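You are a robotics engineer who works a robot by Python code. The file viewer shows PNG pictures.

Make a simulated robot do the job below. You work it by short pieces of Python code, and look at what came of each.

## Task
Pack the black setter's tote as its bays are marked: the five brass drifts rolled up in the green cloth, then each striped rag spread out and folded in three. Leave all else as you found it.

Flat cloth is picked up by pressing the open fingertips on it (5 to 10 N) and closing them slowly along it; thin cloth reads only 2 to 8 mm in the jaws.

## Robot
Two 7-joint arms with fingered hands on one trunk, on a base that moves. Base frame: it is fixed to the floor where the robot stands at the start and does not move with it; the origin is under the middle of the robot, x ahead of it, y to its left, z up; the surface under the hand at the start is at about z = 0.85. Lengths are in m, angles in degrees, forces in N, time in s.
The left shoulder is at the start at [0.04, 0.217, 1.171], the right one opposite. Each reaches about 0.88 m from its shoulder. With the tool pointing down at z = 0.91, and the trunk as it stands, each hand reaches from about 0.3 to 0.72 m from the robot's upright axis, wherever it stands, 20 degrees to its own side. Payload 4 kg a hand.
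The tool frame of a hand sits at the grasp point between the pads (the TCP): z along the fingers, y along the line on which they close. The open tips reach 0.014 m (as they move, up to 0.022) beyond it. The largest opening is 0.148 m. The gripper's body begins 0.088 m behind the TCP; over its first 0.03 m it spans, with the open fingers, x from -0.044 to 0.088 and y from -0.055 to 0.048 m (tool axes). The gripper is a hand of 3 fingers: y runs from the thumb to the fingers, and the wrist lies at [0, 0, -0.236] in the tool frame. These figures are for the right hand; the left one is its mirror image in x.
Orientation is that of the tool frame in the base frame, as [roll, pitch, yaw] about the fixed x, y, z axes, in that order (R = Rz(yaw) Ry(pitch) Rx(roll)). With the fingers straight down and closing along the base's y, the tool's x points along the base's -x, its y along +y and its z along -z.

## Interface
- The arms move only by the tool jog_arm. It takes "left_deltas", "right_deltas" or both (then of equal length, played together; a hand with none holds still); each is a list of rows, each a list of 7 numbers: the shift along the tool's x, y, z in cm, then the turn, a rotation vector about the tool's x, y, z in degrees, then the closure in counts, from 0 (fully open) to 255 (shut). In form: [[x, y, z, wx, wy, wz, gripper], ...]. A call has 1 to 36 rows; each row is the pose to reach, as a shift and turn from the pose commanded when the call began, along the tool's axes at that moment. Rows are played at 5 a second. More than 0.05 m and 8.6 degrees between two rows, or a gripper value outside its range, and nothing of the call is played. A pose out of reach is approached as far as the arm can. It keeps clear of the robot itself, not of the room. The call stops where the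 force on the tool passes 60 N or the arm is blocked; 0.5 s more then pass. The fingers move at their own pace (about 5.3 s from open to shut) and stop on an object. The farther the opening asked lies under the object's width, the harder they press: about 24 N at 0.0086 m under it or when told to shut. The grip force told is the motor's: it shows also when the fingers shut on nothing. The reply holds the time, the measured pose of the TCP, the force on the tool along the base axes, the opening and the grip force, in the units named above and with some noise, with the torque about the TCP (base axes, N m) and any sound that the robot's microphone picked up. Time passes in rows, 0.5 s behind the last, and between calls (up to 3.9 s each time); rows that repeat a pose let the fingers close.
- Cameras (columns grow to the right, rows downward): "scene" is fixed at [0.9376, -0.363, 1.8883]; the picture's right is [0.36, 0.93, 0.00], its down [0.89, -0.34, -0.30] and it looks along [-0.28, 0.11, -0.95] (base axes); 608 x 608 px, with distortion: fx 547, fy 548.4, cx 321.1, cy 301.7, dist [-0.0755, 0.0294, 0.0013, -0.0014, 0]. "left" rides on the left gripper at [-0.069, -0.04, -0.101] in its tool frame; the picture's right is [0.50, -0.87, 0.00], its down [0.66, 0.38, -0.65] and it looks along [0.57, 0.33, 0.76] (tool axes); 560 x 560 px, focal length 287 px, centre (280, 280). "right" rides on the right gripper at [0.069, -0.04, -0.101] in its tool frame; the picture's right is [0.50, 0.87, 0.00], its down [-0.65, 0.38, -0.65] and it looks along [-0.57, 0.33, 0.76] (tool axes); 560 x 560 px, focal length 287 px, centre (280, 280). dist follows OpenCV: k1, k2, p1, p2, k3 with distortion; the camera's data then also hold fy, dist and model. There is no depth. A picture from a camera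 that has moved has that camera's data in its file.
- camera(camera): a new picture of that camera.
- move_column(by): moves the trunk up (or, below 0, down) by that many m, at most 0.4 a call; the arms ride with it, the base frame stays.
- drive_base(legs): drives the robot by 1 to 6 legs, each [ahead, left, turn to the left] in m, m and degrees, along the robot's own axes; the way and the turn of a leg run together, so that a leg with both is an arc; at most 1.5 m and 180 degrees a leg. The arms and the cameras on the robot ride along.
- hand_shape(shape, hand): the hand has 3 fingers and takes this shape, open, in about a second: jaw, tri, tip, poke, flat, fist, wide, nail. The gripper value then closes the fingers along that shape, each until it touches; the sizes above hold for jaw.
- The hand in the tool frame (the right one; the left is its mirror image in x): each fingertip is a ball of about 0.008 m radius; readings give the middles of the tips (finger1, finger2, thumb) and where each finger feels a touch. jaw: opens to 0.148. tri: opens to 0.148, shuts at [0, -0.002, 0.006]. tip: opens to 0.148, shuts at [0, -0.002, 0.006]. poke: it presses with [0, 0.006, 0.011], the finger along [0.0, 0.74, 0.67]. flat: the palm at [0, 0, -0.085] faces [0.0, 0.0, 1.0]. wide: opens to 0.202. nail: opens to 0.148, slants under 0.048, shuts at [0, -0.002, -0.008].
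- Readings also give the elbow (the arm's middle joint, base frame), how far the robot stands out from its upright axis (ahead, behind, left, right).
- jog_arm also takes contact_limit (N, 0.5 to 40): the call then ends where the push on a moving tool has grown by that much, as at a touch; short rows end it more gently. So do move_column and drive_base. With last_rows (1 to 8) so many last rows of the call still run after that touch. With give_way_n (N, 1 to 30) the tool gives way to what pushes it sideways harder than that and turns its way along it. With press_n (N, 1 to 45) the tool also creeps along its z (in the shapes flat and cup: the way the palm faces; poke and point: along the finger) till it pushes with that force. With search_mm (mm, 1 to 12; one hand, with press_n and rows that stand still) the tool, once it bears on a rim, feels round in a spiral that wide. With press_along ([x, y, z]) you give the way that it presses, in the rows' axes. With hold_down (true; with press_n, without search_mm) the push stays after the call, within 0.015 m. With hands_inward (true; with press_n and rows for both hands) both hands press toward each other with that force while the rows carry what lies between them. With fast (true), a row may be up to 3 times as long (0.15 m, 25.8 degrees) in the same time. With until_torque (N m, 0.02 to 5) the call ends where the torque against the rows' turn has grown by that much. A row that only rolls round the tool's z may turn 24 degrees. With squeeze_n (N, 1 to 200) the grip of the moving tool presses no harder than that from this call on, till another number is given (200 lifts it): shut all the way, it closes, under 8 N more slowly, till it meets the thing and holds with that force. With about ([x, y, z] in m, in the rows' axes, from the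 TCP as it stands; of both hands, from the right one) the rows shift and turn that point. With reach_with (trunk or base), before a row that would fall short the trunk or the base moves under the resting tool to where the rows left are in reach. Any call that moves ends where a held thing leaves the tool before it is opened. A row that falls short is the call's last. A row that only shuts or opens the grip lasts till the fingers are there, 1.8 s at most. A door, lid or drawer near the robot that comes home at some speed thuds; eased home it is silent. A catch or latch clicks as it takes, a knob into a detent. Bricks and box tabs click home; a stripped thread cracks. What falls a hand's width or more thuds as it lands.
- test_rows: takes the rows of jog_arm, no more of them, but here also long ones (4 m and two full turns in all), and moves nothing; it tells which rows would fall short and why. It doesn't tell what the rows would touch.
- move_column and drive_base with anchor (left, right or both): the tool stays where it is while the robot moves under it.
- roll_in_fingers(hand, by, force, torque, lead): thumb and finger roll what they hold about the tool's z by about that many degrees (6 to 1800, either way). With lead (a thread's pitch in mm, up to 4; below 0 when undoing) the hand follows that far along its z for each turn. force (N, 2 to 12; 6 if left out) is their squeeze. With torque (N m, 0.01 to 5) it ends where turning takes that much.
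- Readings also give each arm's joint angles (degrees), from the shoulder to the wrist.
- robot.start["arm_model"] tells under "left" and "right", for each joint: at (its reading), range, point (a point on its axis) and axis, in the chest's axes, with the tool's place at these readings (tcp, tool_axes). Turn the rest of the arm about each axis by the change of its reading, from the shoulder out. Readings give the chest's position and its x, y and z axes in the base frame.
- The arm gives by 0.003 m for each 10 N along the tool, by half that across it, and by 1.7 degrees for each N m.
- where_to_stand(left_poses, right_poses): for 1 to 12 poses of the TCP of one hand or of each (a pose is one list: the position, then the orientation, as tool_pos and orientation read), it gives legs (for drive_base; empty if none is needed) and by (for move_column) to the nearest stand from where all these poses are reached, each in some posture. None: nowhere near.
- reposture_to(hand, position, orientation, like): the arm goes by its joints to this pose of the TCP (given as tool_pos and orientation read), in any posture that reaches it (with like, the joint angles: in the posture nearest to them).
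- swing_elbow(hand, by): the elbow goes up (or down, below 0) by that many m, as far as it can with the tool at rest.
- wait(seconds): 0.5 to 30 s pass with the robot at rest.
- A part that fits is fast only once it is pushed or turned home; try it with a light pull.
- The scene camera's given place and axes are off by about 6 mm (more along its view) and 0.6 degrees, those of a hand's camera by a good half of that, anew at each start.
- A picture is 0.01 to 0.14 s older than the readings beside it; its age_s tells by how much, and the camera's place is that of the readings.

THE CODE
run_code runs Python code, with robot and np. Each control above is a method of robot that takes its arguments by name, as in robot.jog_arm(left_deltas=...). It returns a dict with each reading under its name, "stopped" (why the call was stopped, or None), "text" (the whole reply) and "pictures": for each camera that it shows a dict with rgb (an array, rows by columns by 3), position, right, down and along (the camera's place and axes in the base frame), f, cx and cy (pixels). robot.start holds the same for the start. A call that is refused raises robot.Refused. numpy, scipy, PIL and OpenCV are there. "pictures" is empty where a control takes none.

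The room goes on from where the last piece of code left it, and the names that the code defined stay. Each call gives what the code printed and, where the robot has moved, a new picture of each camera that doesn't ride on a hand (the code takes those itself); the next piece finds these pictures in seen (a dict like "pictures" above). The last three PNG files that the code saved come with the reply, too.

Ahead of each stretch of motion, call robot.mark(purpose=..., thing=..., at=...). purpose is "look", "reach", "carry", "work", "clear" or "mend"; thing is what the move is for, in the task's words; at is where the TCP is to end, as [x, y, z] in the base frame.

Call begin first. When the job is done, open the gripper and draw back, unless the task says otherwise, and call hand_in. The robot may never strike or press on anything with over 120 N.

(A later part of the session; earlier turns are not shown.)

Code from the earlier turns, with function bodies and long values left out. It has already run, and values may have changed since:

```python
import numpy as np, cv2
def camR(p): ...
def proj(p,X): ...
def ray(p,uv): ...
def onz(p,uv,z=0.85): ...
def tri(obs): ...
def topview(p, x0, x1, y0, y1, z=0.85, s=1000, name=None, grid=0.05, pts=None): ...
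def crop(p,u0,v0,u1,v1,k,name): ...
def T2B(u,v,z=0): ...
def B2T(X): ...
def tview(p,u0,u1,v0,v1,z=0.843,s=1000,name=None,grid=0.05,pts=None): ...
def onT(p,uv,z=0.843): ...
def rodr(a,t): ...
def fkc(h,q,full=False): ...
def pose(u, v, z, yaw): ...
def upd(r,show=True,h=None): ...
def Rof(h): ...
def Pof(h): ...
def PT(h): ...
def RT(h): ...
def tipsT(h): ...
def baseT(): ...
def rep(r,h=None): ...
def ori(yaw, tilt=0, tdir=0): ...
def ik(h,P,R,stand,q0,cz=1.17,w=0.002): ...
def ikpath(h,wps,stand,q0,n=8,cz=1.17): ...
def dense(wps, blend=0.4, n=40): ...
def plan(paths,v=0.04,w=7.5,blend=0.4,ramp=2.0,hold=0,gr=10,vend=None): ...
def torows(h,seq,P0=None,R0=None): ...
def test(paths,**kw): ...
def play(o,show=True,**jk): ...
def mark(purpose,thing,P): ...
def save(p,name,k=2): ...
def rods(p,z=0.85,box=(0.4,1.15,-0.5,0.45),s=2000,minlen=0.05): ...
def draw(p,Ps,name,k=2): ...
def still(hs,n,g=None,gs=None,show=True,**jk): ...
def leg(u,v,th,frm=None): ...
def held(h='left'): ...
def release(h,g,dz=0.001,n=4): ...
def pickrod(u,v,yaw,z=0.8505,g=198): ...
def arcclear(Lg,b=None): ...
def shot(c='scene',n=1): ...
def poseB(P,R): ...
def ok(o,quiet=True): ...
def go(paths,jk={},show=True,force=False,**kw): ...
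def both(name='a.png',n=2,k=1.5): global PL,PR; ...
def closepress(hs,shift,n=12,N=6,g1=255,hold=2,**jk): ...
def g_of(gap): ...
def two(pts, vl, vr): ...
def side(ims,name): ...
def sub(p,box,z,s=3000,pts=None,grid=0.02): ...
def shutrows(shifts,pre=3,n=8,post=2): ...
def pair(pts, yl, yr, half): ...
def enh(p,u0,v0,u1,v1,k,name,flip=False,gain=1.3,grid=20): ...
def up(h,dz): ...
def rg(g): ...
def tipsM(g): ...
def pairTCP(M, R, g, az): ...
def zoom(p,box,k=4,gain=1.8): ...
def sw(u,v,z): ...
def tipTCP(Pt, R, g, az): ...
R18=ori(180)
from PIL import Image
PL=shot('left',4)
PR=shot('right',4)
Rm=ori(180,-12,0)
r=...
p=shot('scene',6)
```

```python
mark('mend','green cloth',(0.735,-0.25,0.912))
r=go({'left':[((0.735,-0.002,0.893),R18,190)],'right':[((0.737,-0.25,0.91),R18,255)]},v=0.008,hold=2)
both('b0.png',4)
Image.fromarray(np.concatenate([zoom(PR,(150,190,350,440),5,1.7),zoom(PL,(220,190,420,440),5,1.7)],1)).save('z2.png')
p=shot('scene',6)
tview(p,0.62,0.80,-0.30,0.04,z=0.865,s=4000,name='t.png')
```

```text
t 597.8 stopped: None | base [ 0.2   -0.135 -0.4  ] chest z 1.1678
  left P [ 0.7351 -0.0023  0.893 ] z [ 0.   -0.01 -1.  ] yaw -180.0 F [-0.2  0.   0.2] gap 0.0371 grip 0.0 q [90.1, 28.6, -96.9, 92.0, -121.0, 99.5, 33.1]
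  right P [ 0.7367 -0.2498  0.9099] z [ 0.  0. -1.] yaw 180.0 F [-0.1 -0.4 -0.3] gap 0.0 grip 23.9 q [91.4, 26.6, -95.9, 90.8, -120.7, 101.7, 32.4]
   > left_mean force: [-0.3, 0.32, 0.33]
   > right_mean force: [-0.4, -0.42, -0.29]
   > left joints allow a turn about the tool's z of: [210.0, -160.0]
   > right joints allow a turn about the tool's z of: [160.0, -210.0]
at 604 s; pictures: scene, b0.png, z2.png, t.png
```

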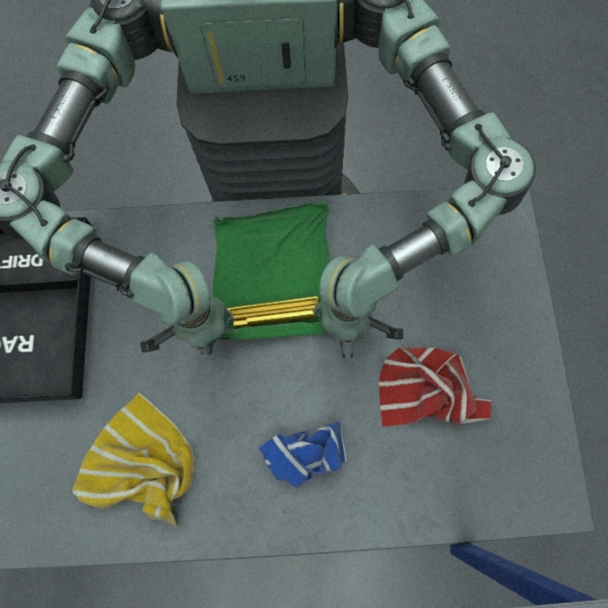

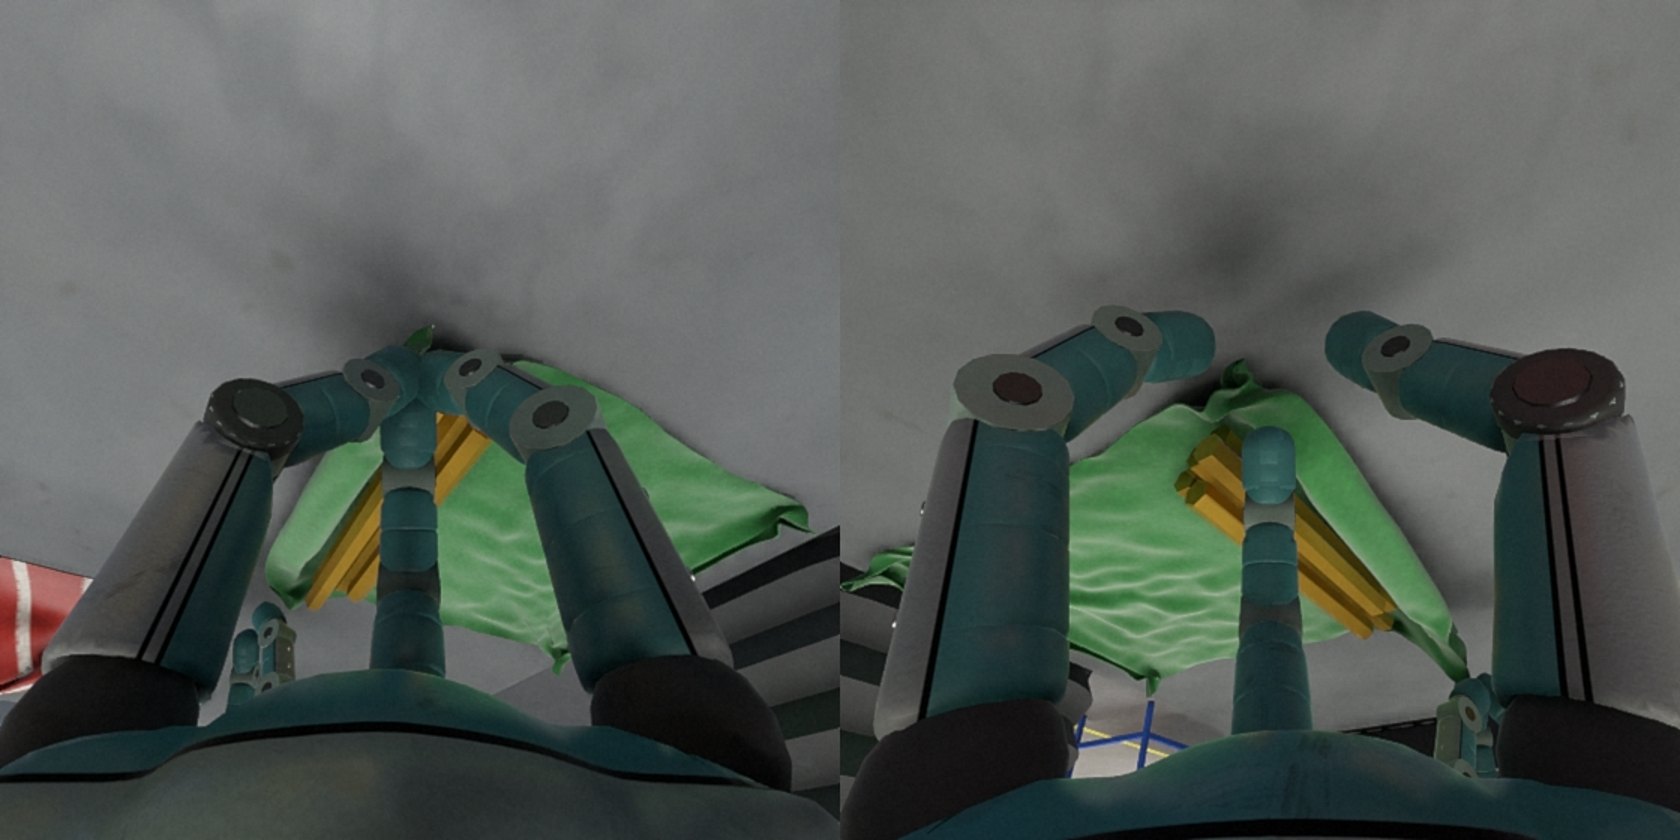

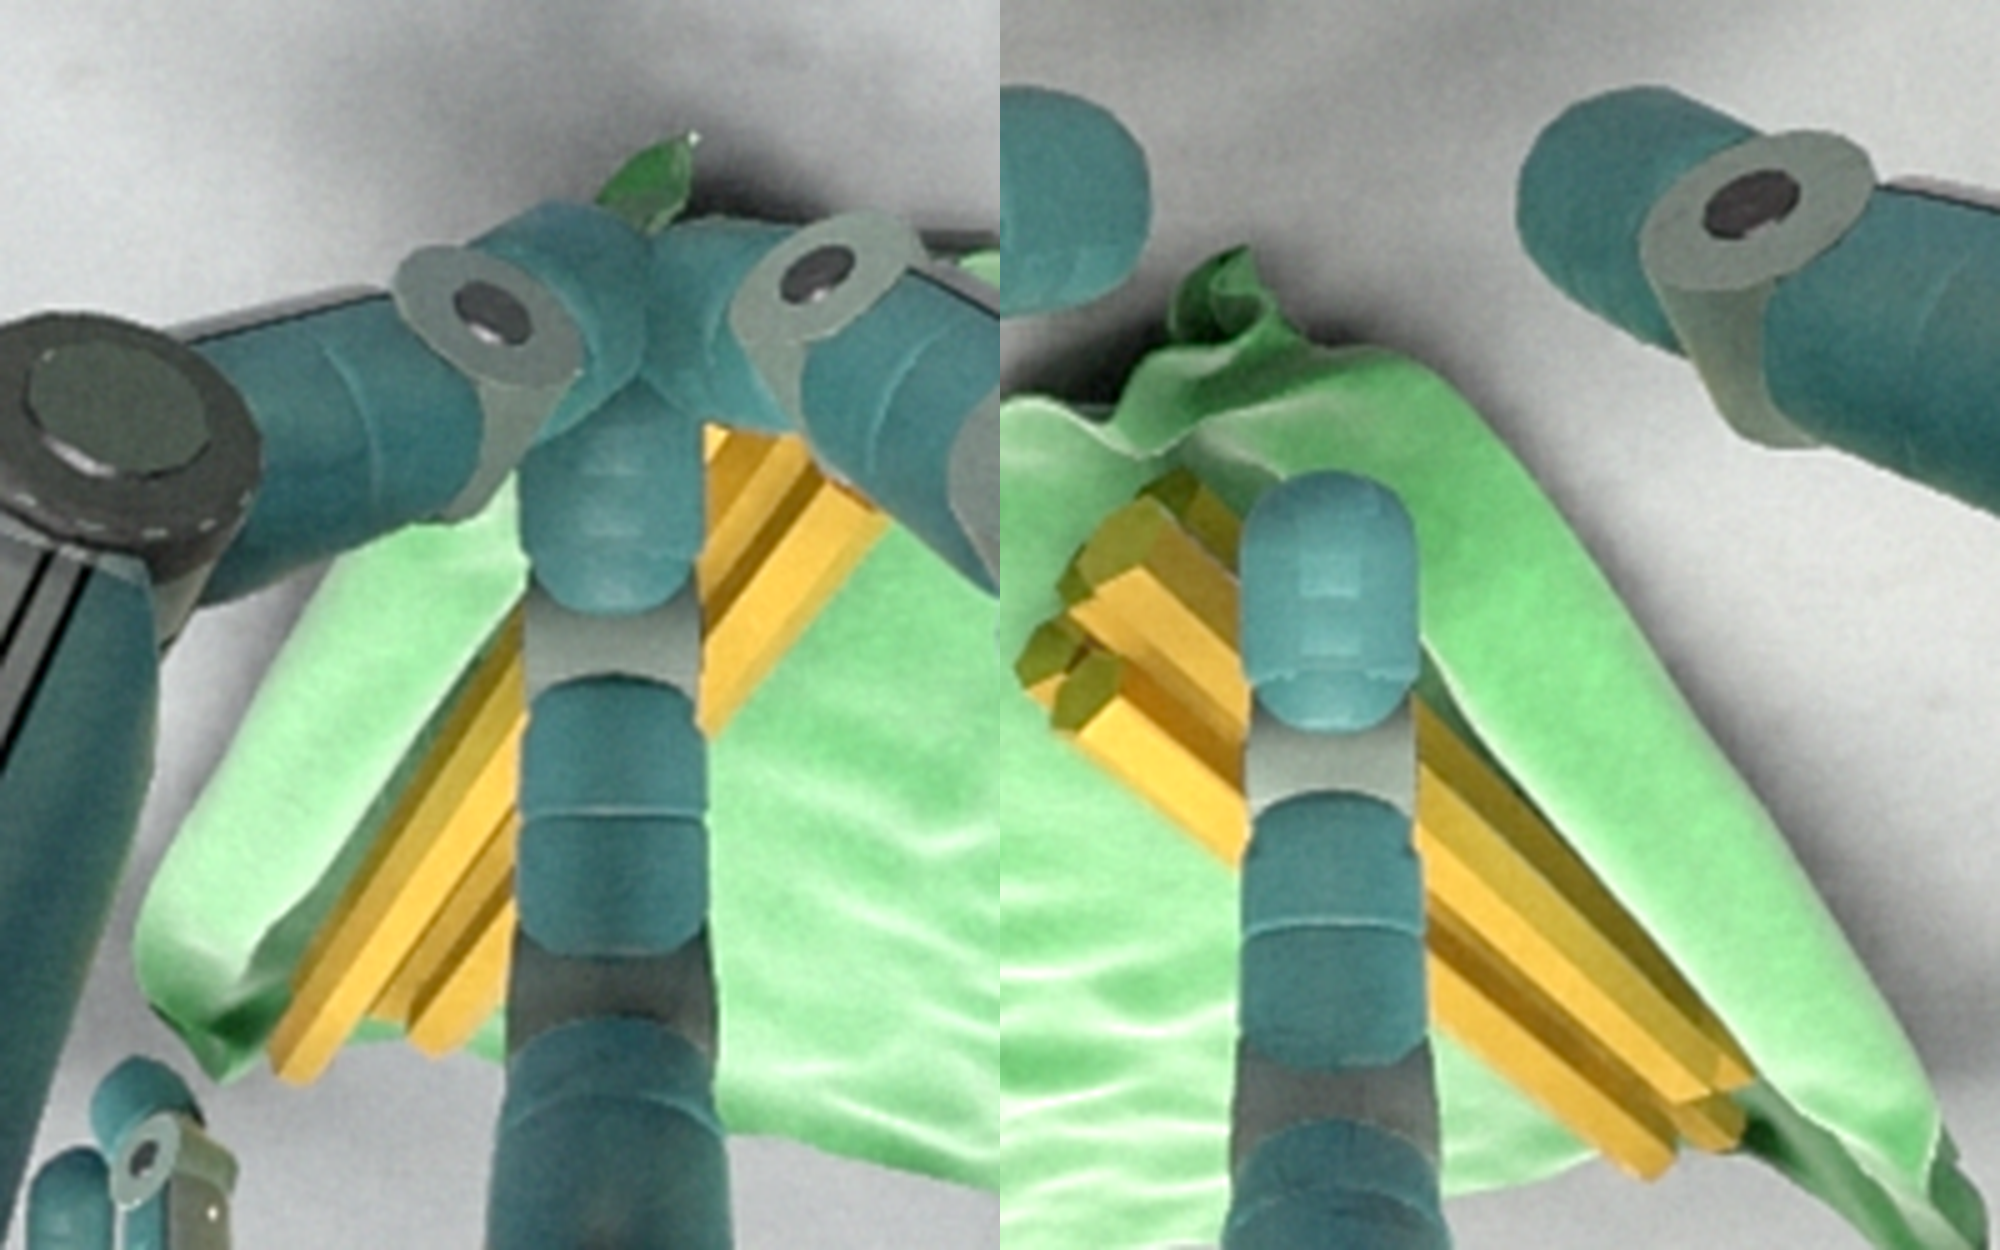

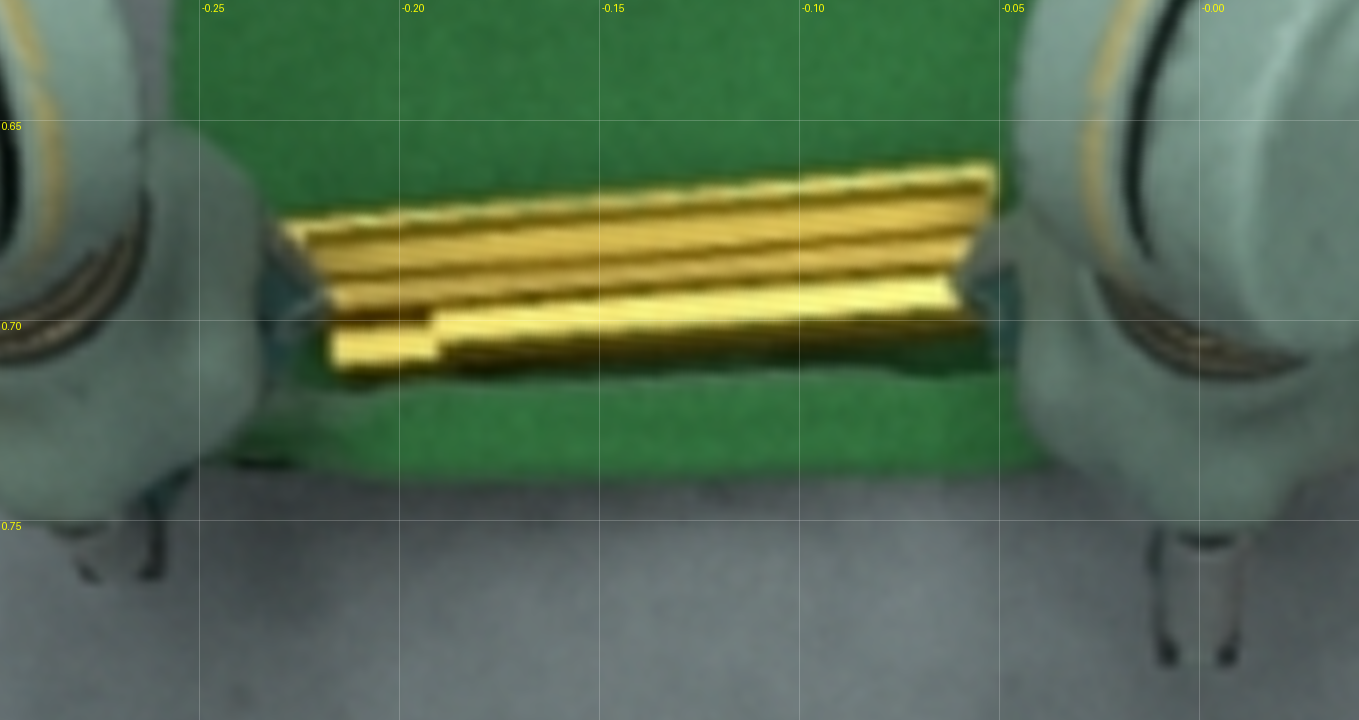

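```python
print(onT(PL,(267,246),0.856),onT(PL,(269,240),0.856))
r=go({'right':[((0.755,-0.26,0.893),R18,255),((0.752,-0.258,0.880),R18,255),((0.738,-0.243,0.873),R18,255)]},v=0.007,show=False)
if not r['stopped']:
    r=go({'right':[((0.738,-0.243,0.875),R18,205),((0.746,-0.252,0.895),R18,196)]},v=0.008,gr=12,hold=2)
both('b0.png',4)
Image.fromarray(np.concatenate([zoom(PR,(190,180,390,380),5,1.7),zoom(PL,(190,180,390,380),5,1.7)],1)).save('z2.png')
side([sub(PR,(0.66,0.78,-0.30,-0.17),0.856,5500),sub(PL,(0.66,0.78,-0.09,0.04),0.856,5500)],'t.png')
```

```text
[[ 0.72134601 -0.01058     0.856     ]] [[ 0.72447079 -0.00768017  0.856     ]]
t 609.7 stopped: None | base [ 0.2   -0.135 -0.4  ] chest z 1.1678
  right P [ 0.7451 -0.2519  0.8947] z [-0.  0. -1.] yaw -180.0 F [ 0.2 -0.4  0.1] gap 0.0329 grip 0.0 q [90.0, 25.9, -96.5, 88.2, -120.8, 100.1, 31.1]
   > left_mean force: [-0.35, 0.33, 0.35]
   > right_mean force: [-0.05, -0.43, 0.1]
   > right joints allow a turn about the tool's z of: [160.0, -200.0]
at 610 s; pictures: scene, b0.png, z2.png, t.png
```

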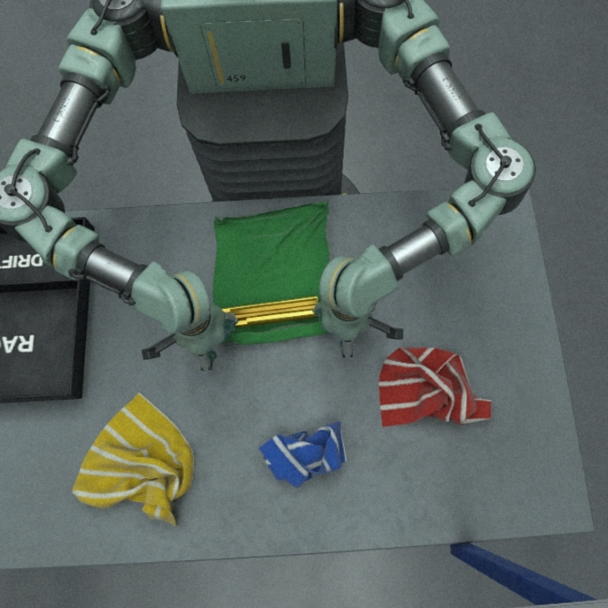

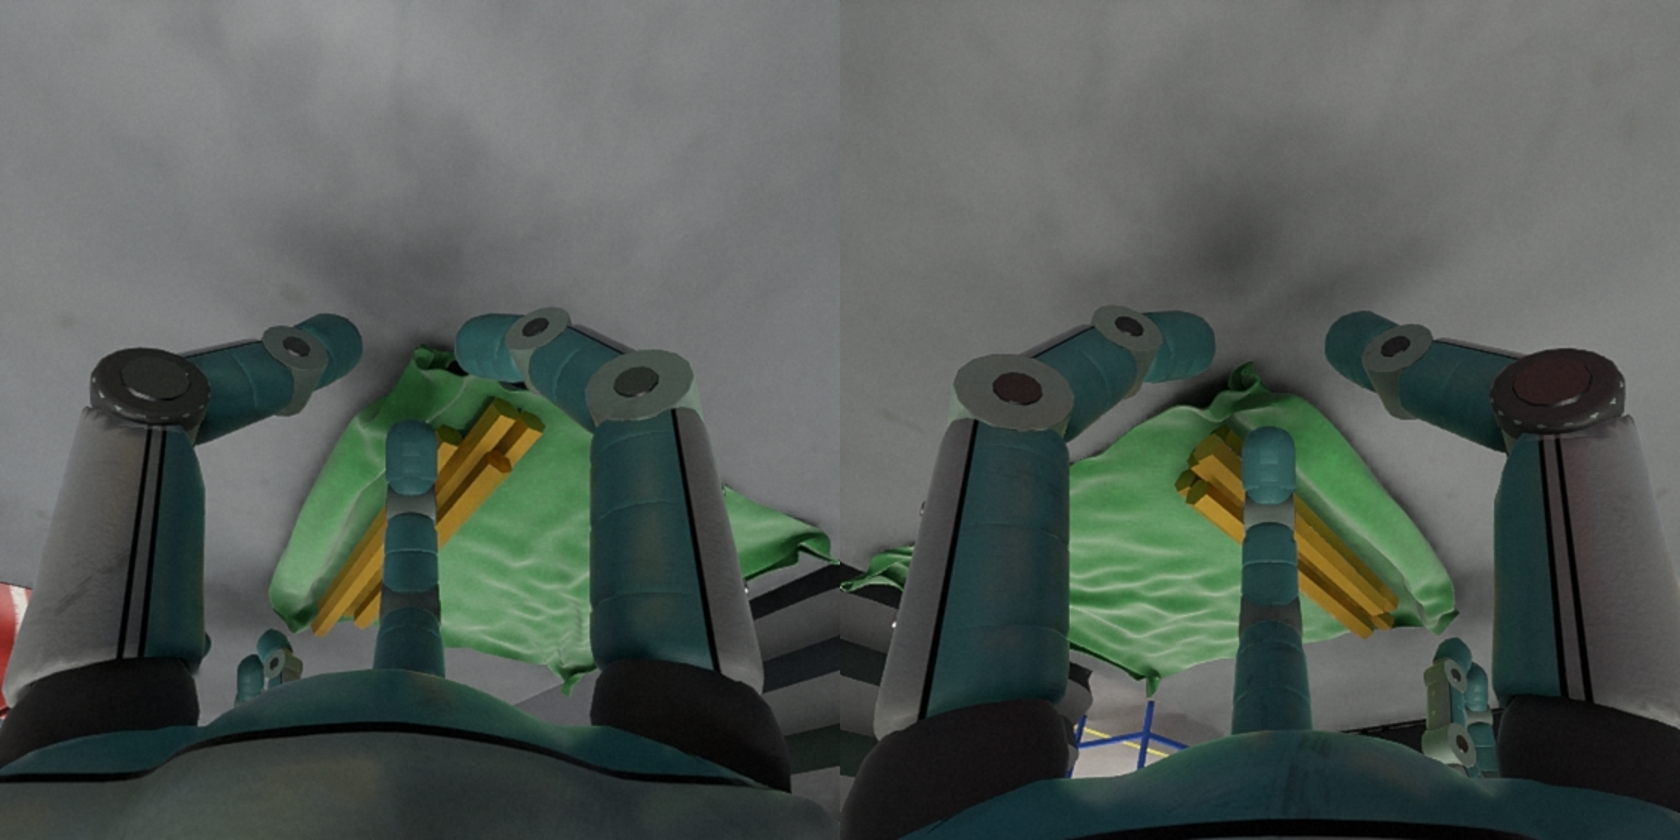

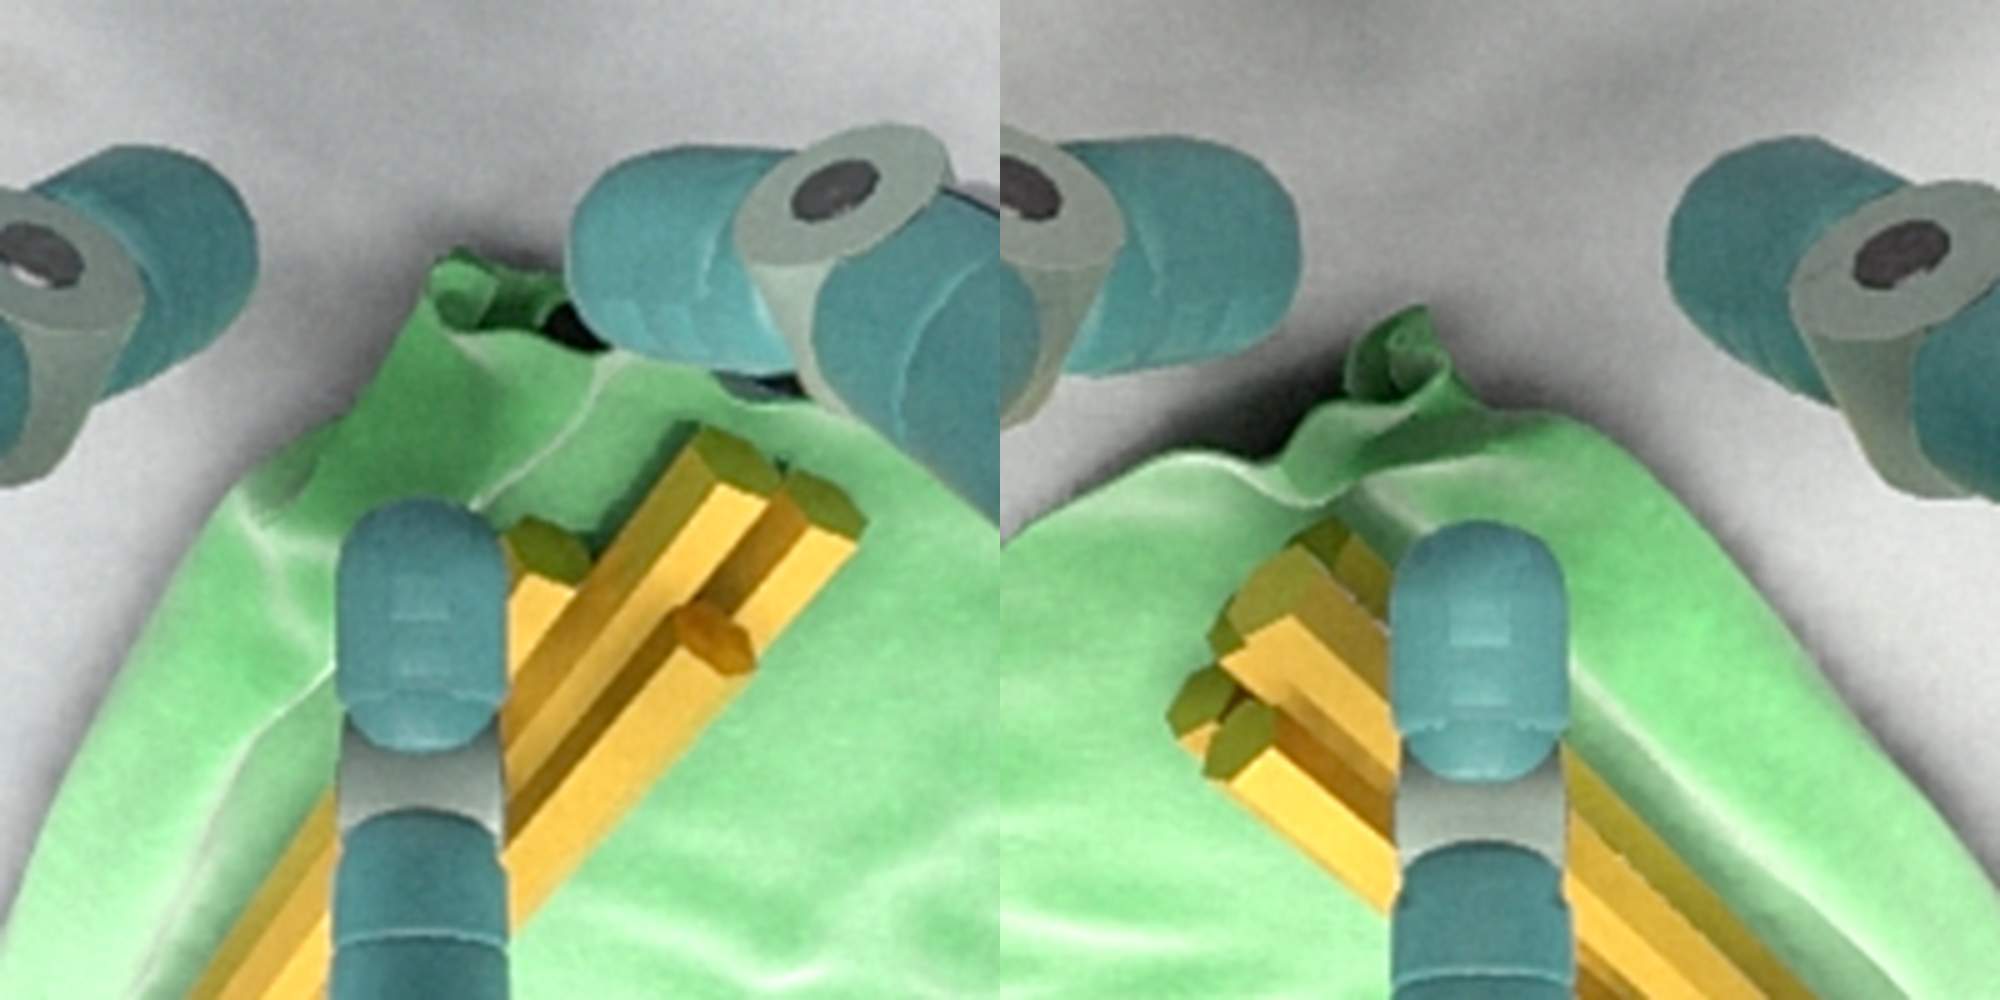

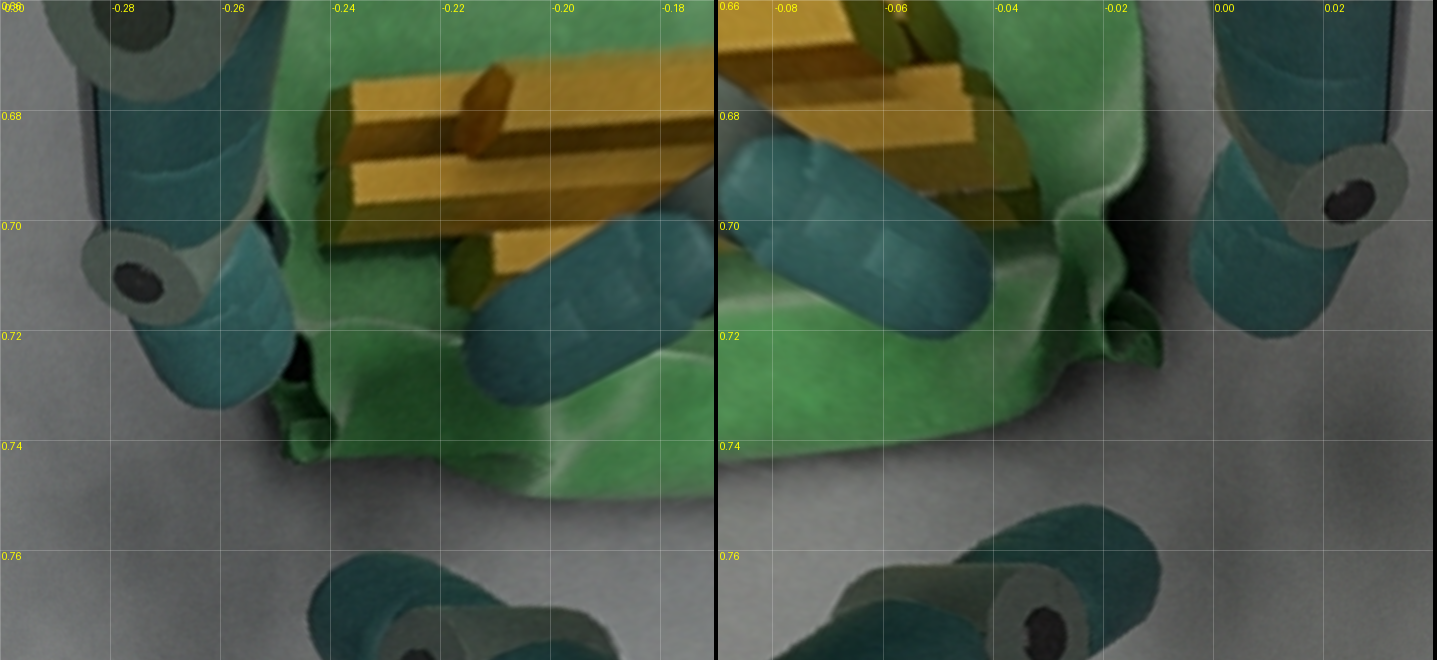

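```python
mark('reach','green cloth',(0.723,-0.019,0.867))
RL=ori(210)
r=go({'left':[((0.724,-0.018,0.885),RL,196),((0.723,-0.019,0.870),RL,196)],'right':[((0.744,-0.246,0.885),R18,198),((0.743,-0.244,0.870),R18,198)]},v=0.012,ramp=1,show=False)
r=play(shutrows({'left':(0,0,0),'right':(0,0,0)},pre=3,n=8),press_n=9)
if not r['stopped']:
    mark('work','green cloth',(0.74,-0.015,0.90))
    r=go({'left':[((0.735,-0.016,0.895),RL,255)],'right':[((0.748,-0.245,0.895),R18,255)]},v=0.008,hold=2)
both('b0.png',3)
p=shot('scene',6)
tview(p,0.62,0.80,-0.30,0.04,z=0.865,s=4000,name='t.png')
```

```text
t 616.1 stopped: None | base [ 0.2   -0.135 -0.4  ] chest z 1.1678
  left P [ 0.7232 -0.0188  0.8658] z [ 0.  0. -1.] yaw -150.0 F [0.5 0.5 8.6] gap 0.0039 grip 24.1 q [84.7, 26.8, -93.7, 92.9, -127.0, 101.6, 65.3]
  right P [ 0.7446 -0.2447  0.8643] z [ 0.  0. -1.] yaw 180.0 F [ 0.7 -1.9  8.5] gap 0.0 grip 24.4 q [86.7, 24.6, -97.0, 86.8, -122.5, 97.3, 32.7]
   > left_mean force: [0.02, 0.3, 8.17]
   > left_touch: [[-0.0057, 0.0028, 0.0153], -, -]
   > right_mean force: [-0.07, -1.2, 7.74]
   > left joints allow a turn about the tool's z of: [240.0, -130.0]
   > right joints allow a turn about the tool's z of: [160.0, -210.0]
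t 618.6 stopped: None | base [ 0.2   -0.135 -0.4  ] chest z 1.1678
  left P [ 0.735  -0.0161  0.89  ] z [-0. -0. -1.] yaw -150.1 F [-0.5 -0.6 -1.6] gap 0.0039 grip 23.9 q [87.4, 26.8, -93.1, 90.9, -124.7, 103.2, 62.2]
  right P [ 0.747  -0.2443  0.8901] z [-0.01 -0.01 -1.  ] yaw 180.0 F [ 0.3 -0.9 -0.1] gap 0.0055 grip 0.3 q [89.8, 24.3, -97.0, 86.6, -120.8, 100.1, 31.2]
   > left_mean force: [-0.76, -0.63, -1.23]
   > right_mean force: [-0.16, -0.76, 0.03]
   > left joints allow a turn about the tool's z of: [240.0, -130.0]
   > right joints allow a turn about the tool's z of: [160.0, -200.0]
at 623 s; pictures: scene, b0.png, t.png
```

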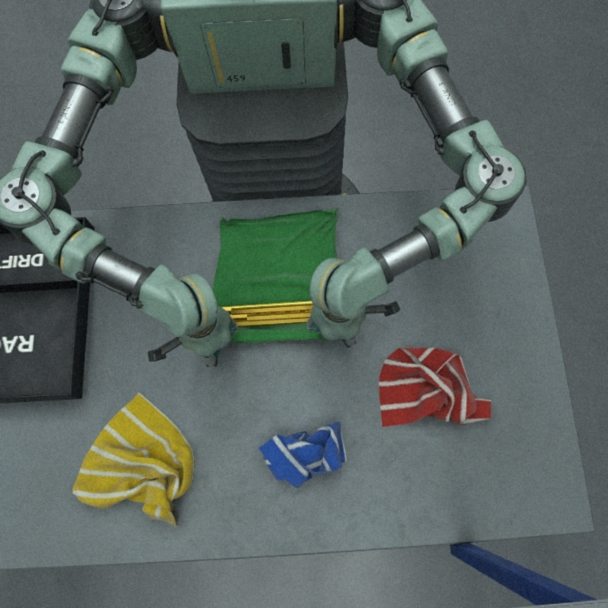

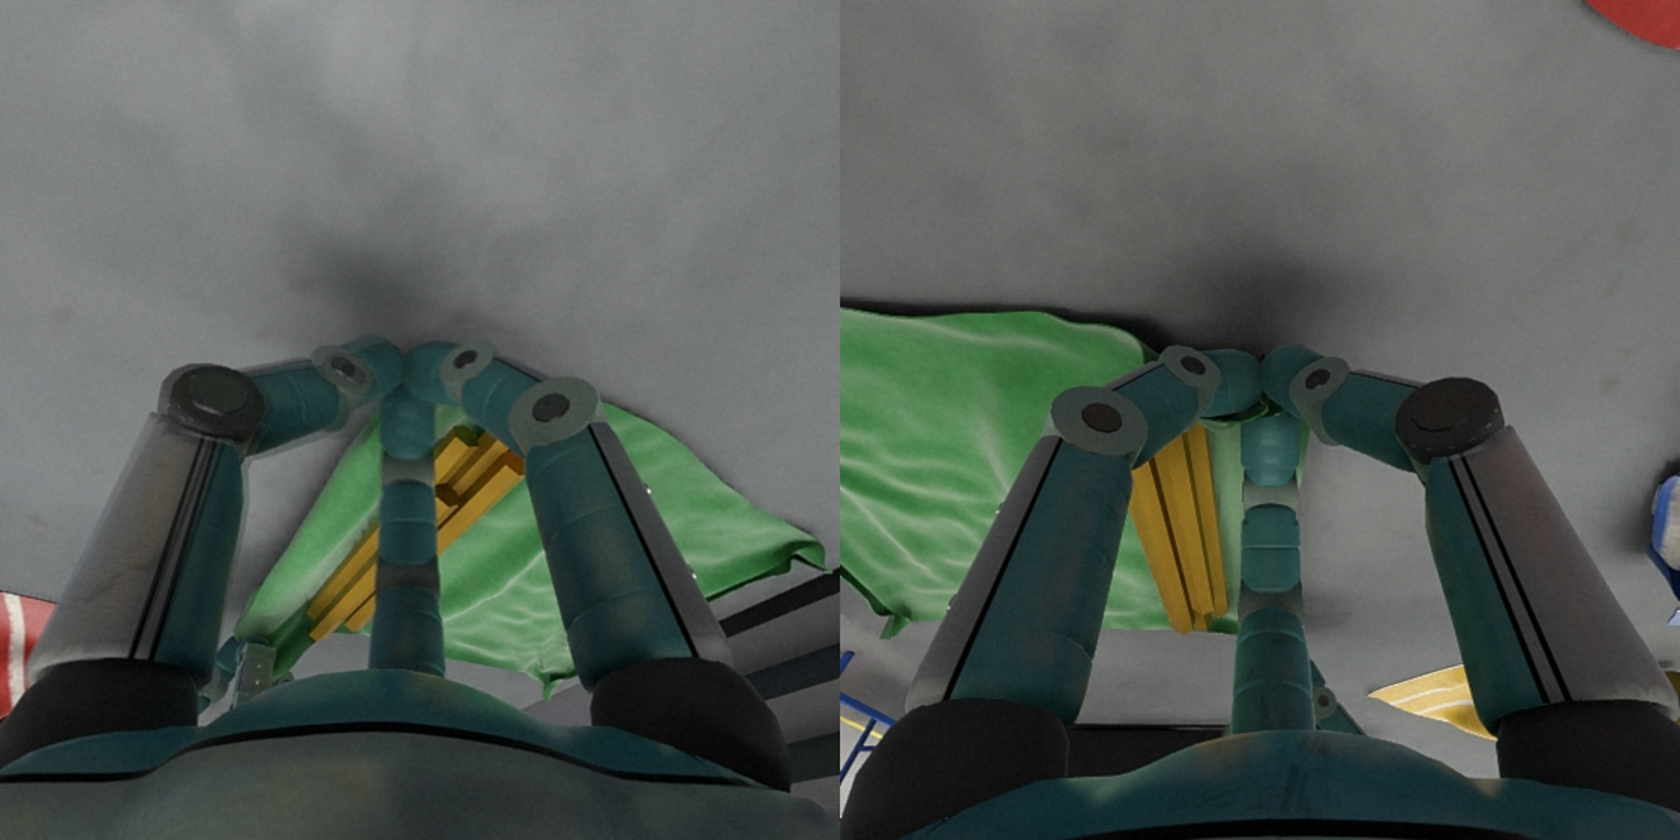

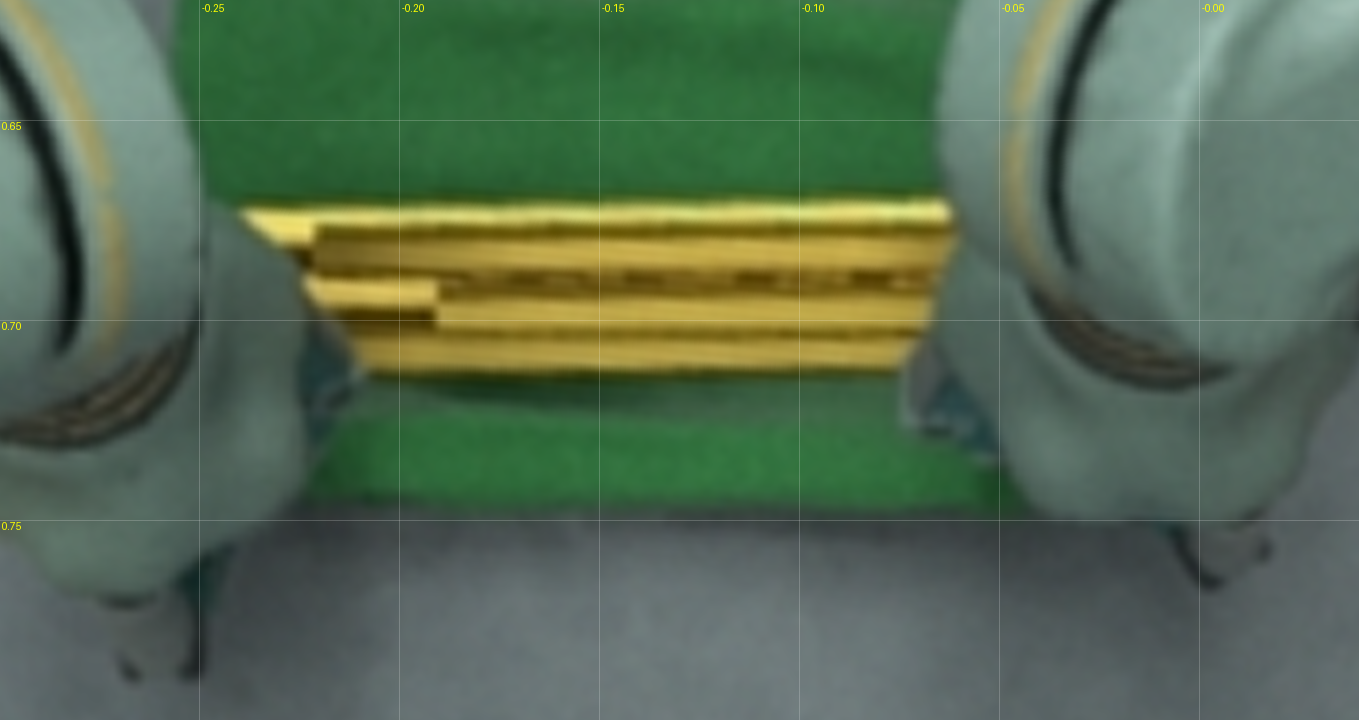

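```python
mark('mend','green cloth',(0.738,-0.238,0.867))
RR=ori(150)
r=go({'right':[((0.739,-0.24,0.889),RR,194)]},v=0.012,hold=1)
both('b0.png',4)
side([sub(PR,(0.66,0.78,-0.30,-0.12),0.858,5500)],'t.png');print(tipsT('right'))
```

```text
t 625.8 stopped: None | base [ 0.2   -0.135 -0.4  ] chest z 1.1678
  right P [ 0.7385 -0.2406  0.8885] z [-0. -0. -1.] yaw 150.1 F [ 0.4 -1.2 -0.1] gap 0.0361 grip 0.0 q [87.2, 24.8, -93.2, 88.8, -125.0, 103.6, 61.4]
   > right joints allow a turn about the tool's z of: [130.0, -240.0]
[[ 0.71653886 -0.25346066  0.88173781]
 [ 0.73863828 -0.21483113  0.88240497]
 [ 0.7611667  -0.25408872  0.88205612]]
at 628 s; pictures: scene, b0.png, t.png
```

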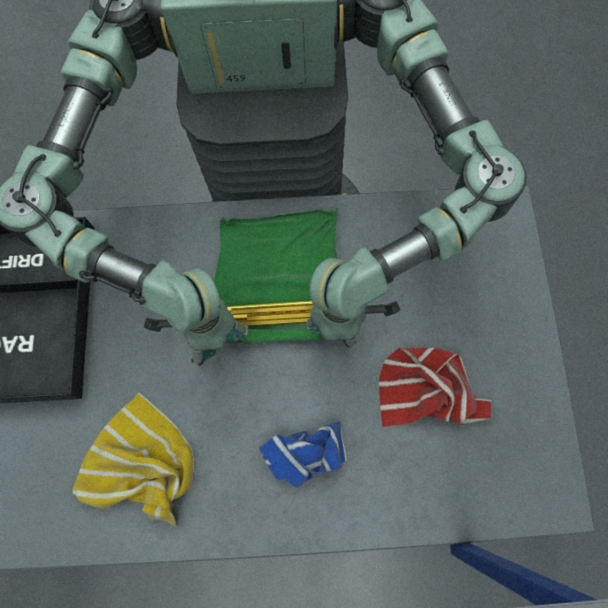

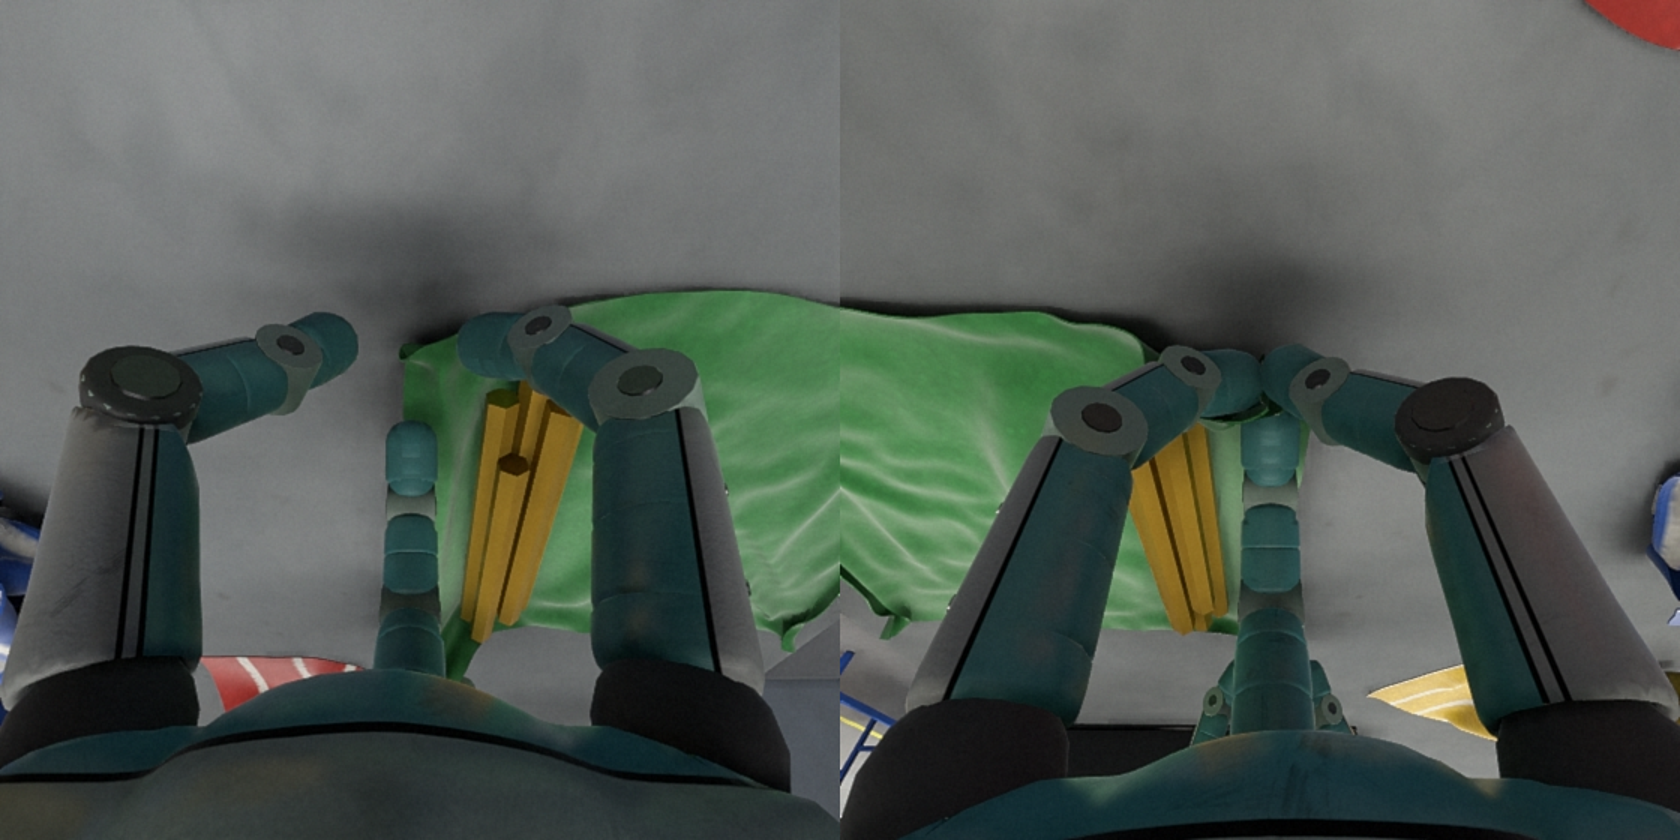

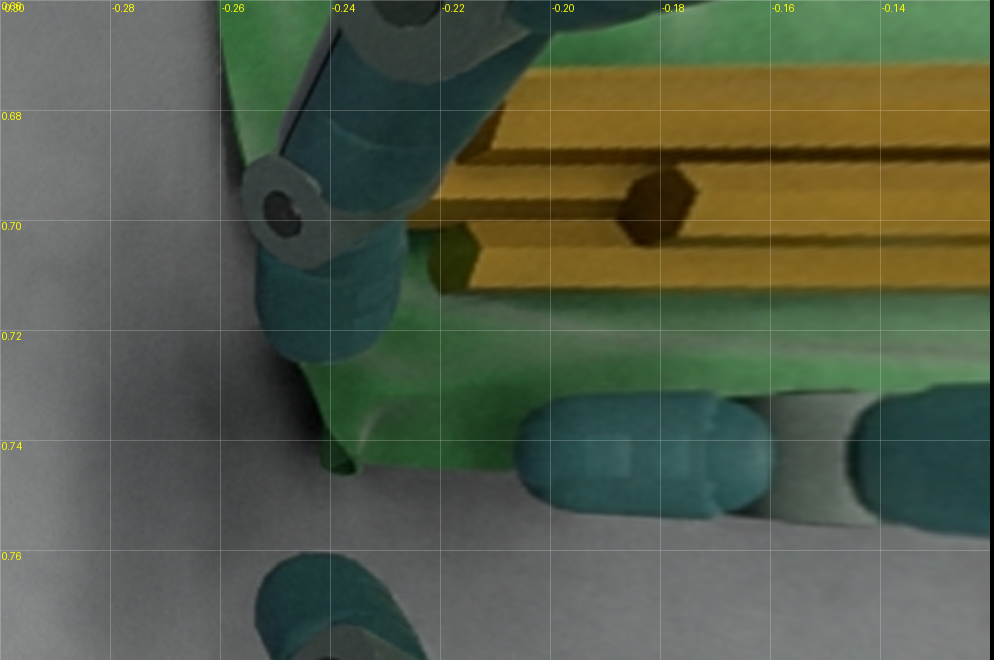

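```python
r=go({'right':[((0.738,-0.235,0.870),RR,198)]},v=0.012,ramp=1,show=False)
r=play(shutrows({'right':(0,0,0)},pre=3,n=8),press_n=9)
if not r['stopped']:
    mark('work','green cloth',(0.73,-0.238,0.895))
    r=go({'right':[((0.735,-0.238,0.897),RR,255)],'left':[((0.728,-0.016,0.897),RL,255)]},v=0.008,hold=2)
both('b0.png',3)
p=shot('scene',6)
tview(p,0.62,0.80,-0.30,0.04,z=0.865,s=4000,name='t.png')
```

```text
t 633.5 stopped: None | base [ 0.2   -0.135 -0.4  ] chest z 1.1678
  right P [ 0.7389 -0.2342  0.8641] z [ 0.01  0.01 -1.  ] yaw 149.6 F [ 0.1 -2.   8.9] gap 0.0017 grip 24.1 q [84.3, 24.0, -93.2, 88.0, -126.6, 101.0, 63.3]
   > left_mean force: [-0.92, -0.82, -1.31]
   > right_mean force: [-0.19, -0.9, 7.77]
   > right_touch: [[0.0089, 0.0029, 0.0146], -, -]
   > right joints allow a turn about the tool's z of: [130.0, -240.0]
t 635.7 stopped: None | base [ 0.2   -0.135 -0.4  ] chest z 1.1678
  left P [ 0.7279 -0.016   0.8968] z [-0. -0. -1.] yaw -150.1 F [-0.3 -2.6 -1.4] gap 0.0039 grip 23.8 q [88.0, 27.5, -92.9, 93.0, -124.6, 103.9, 63.2]
  right P [ 0.7342 -0.2379  0.8921] z [-0. -0. -1.] yaw 150.2 F [-0.6  0.9 -1.1] gap 0.0014 grip 24.1 q [87.6, 24.9, -93.1, 90.3, -125.1, 103.8, 62.6]
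   > left_mean force: [-1.34, -2.2, -1.39]
   > right_mean force: [-0.18, 0.9, -1.04]
   > left joints allow a turn about the tool's z of: [240.0, -130.0]
   > right joints allow a turn about the tool's z of: [130.0, -240.0]
at 637 s; pictures: scene, b0.png, t.png
```

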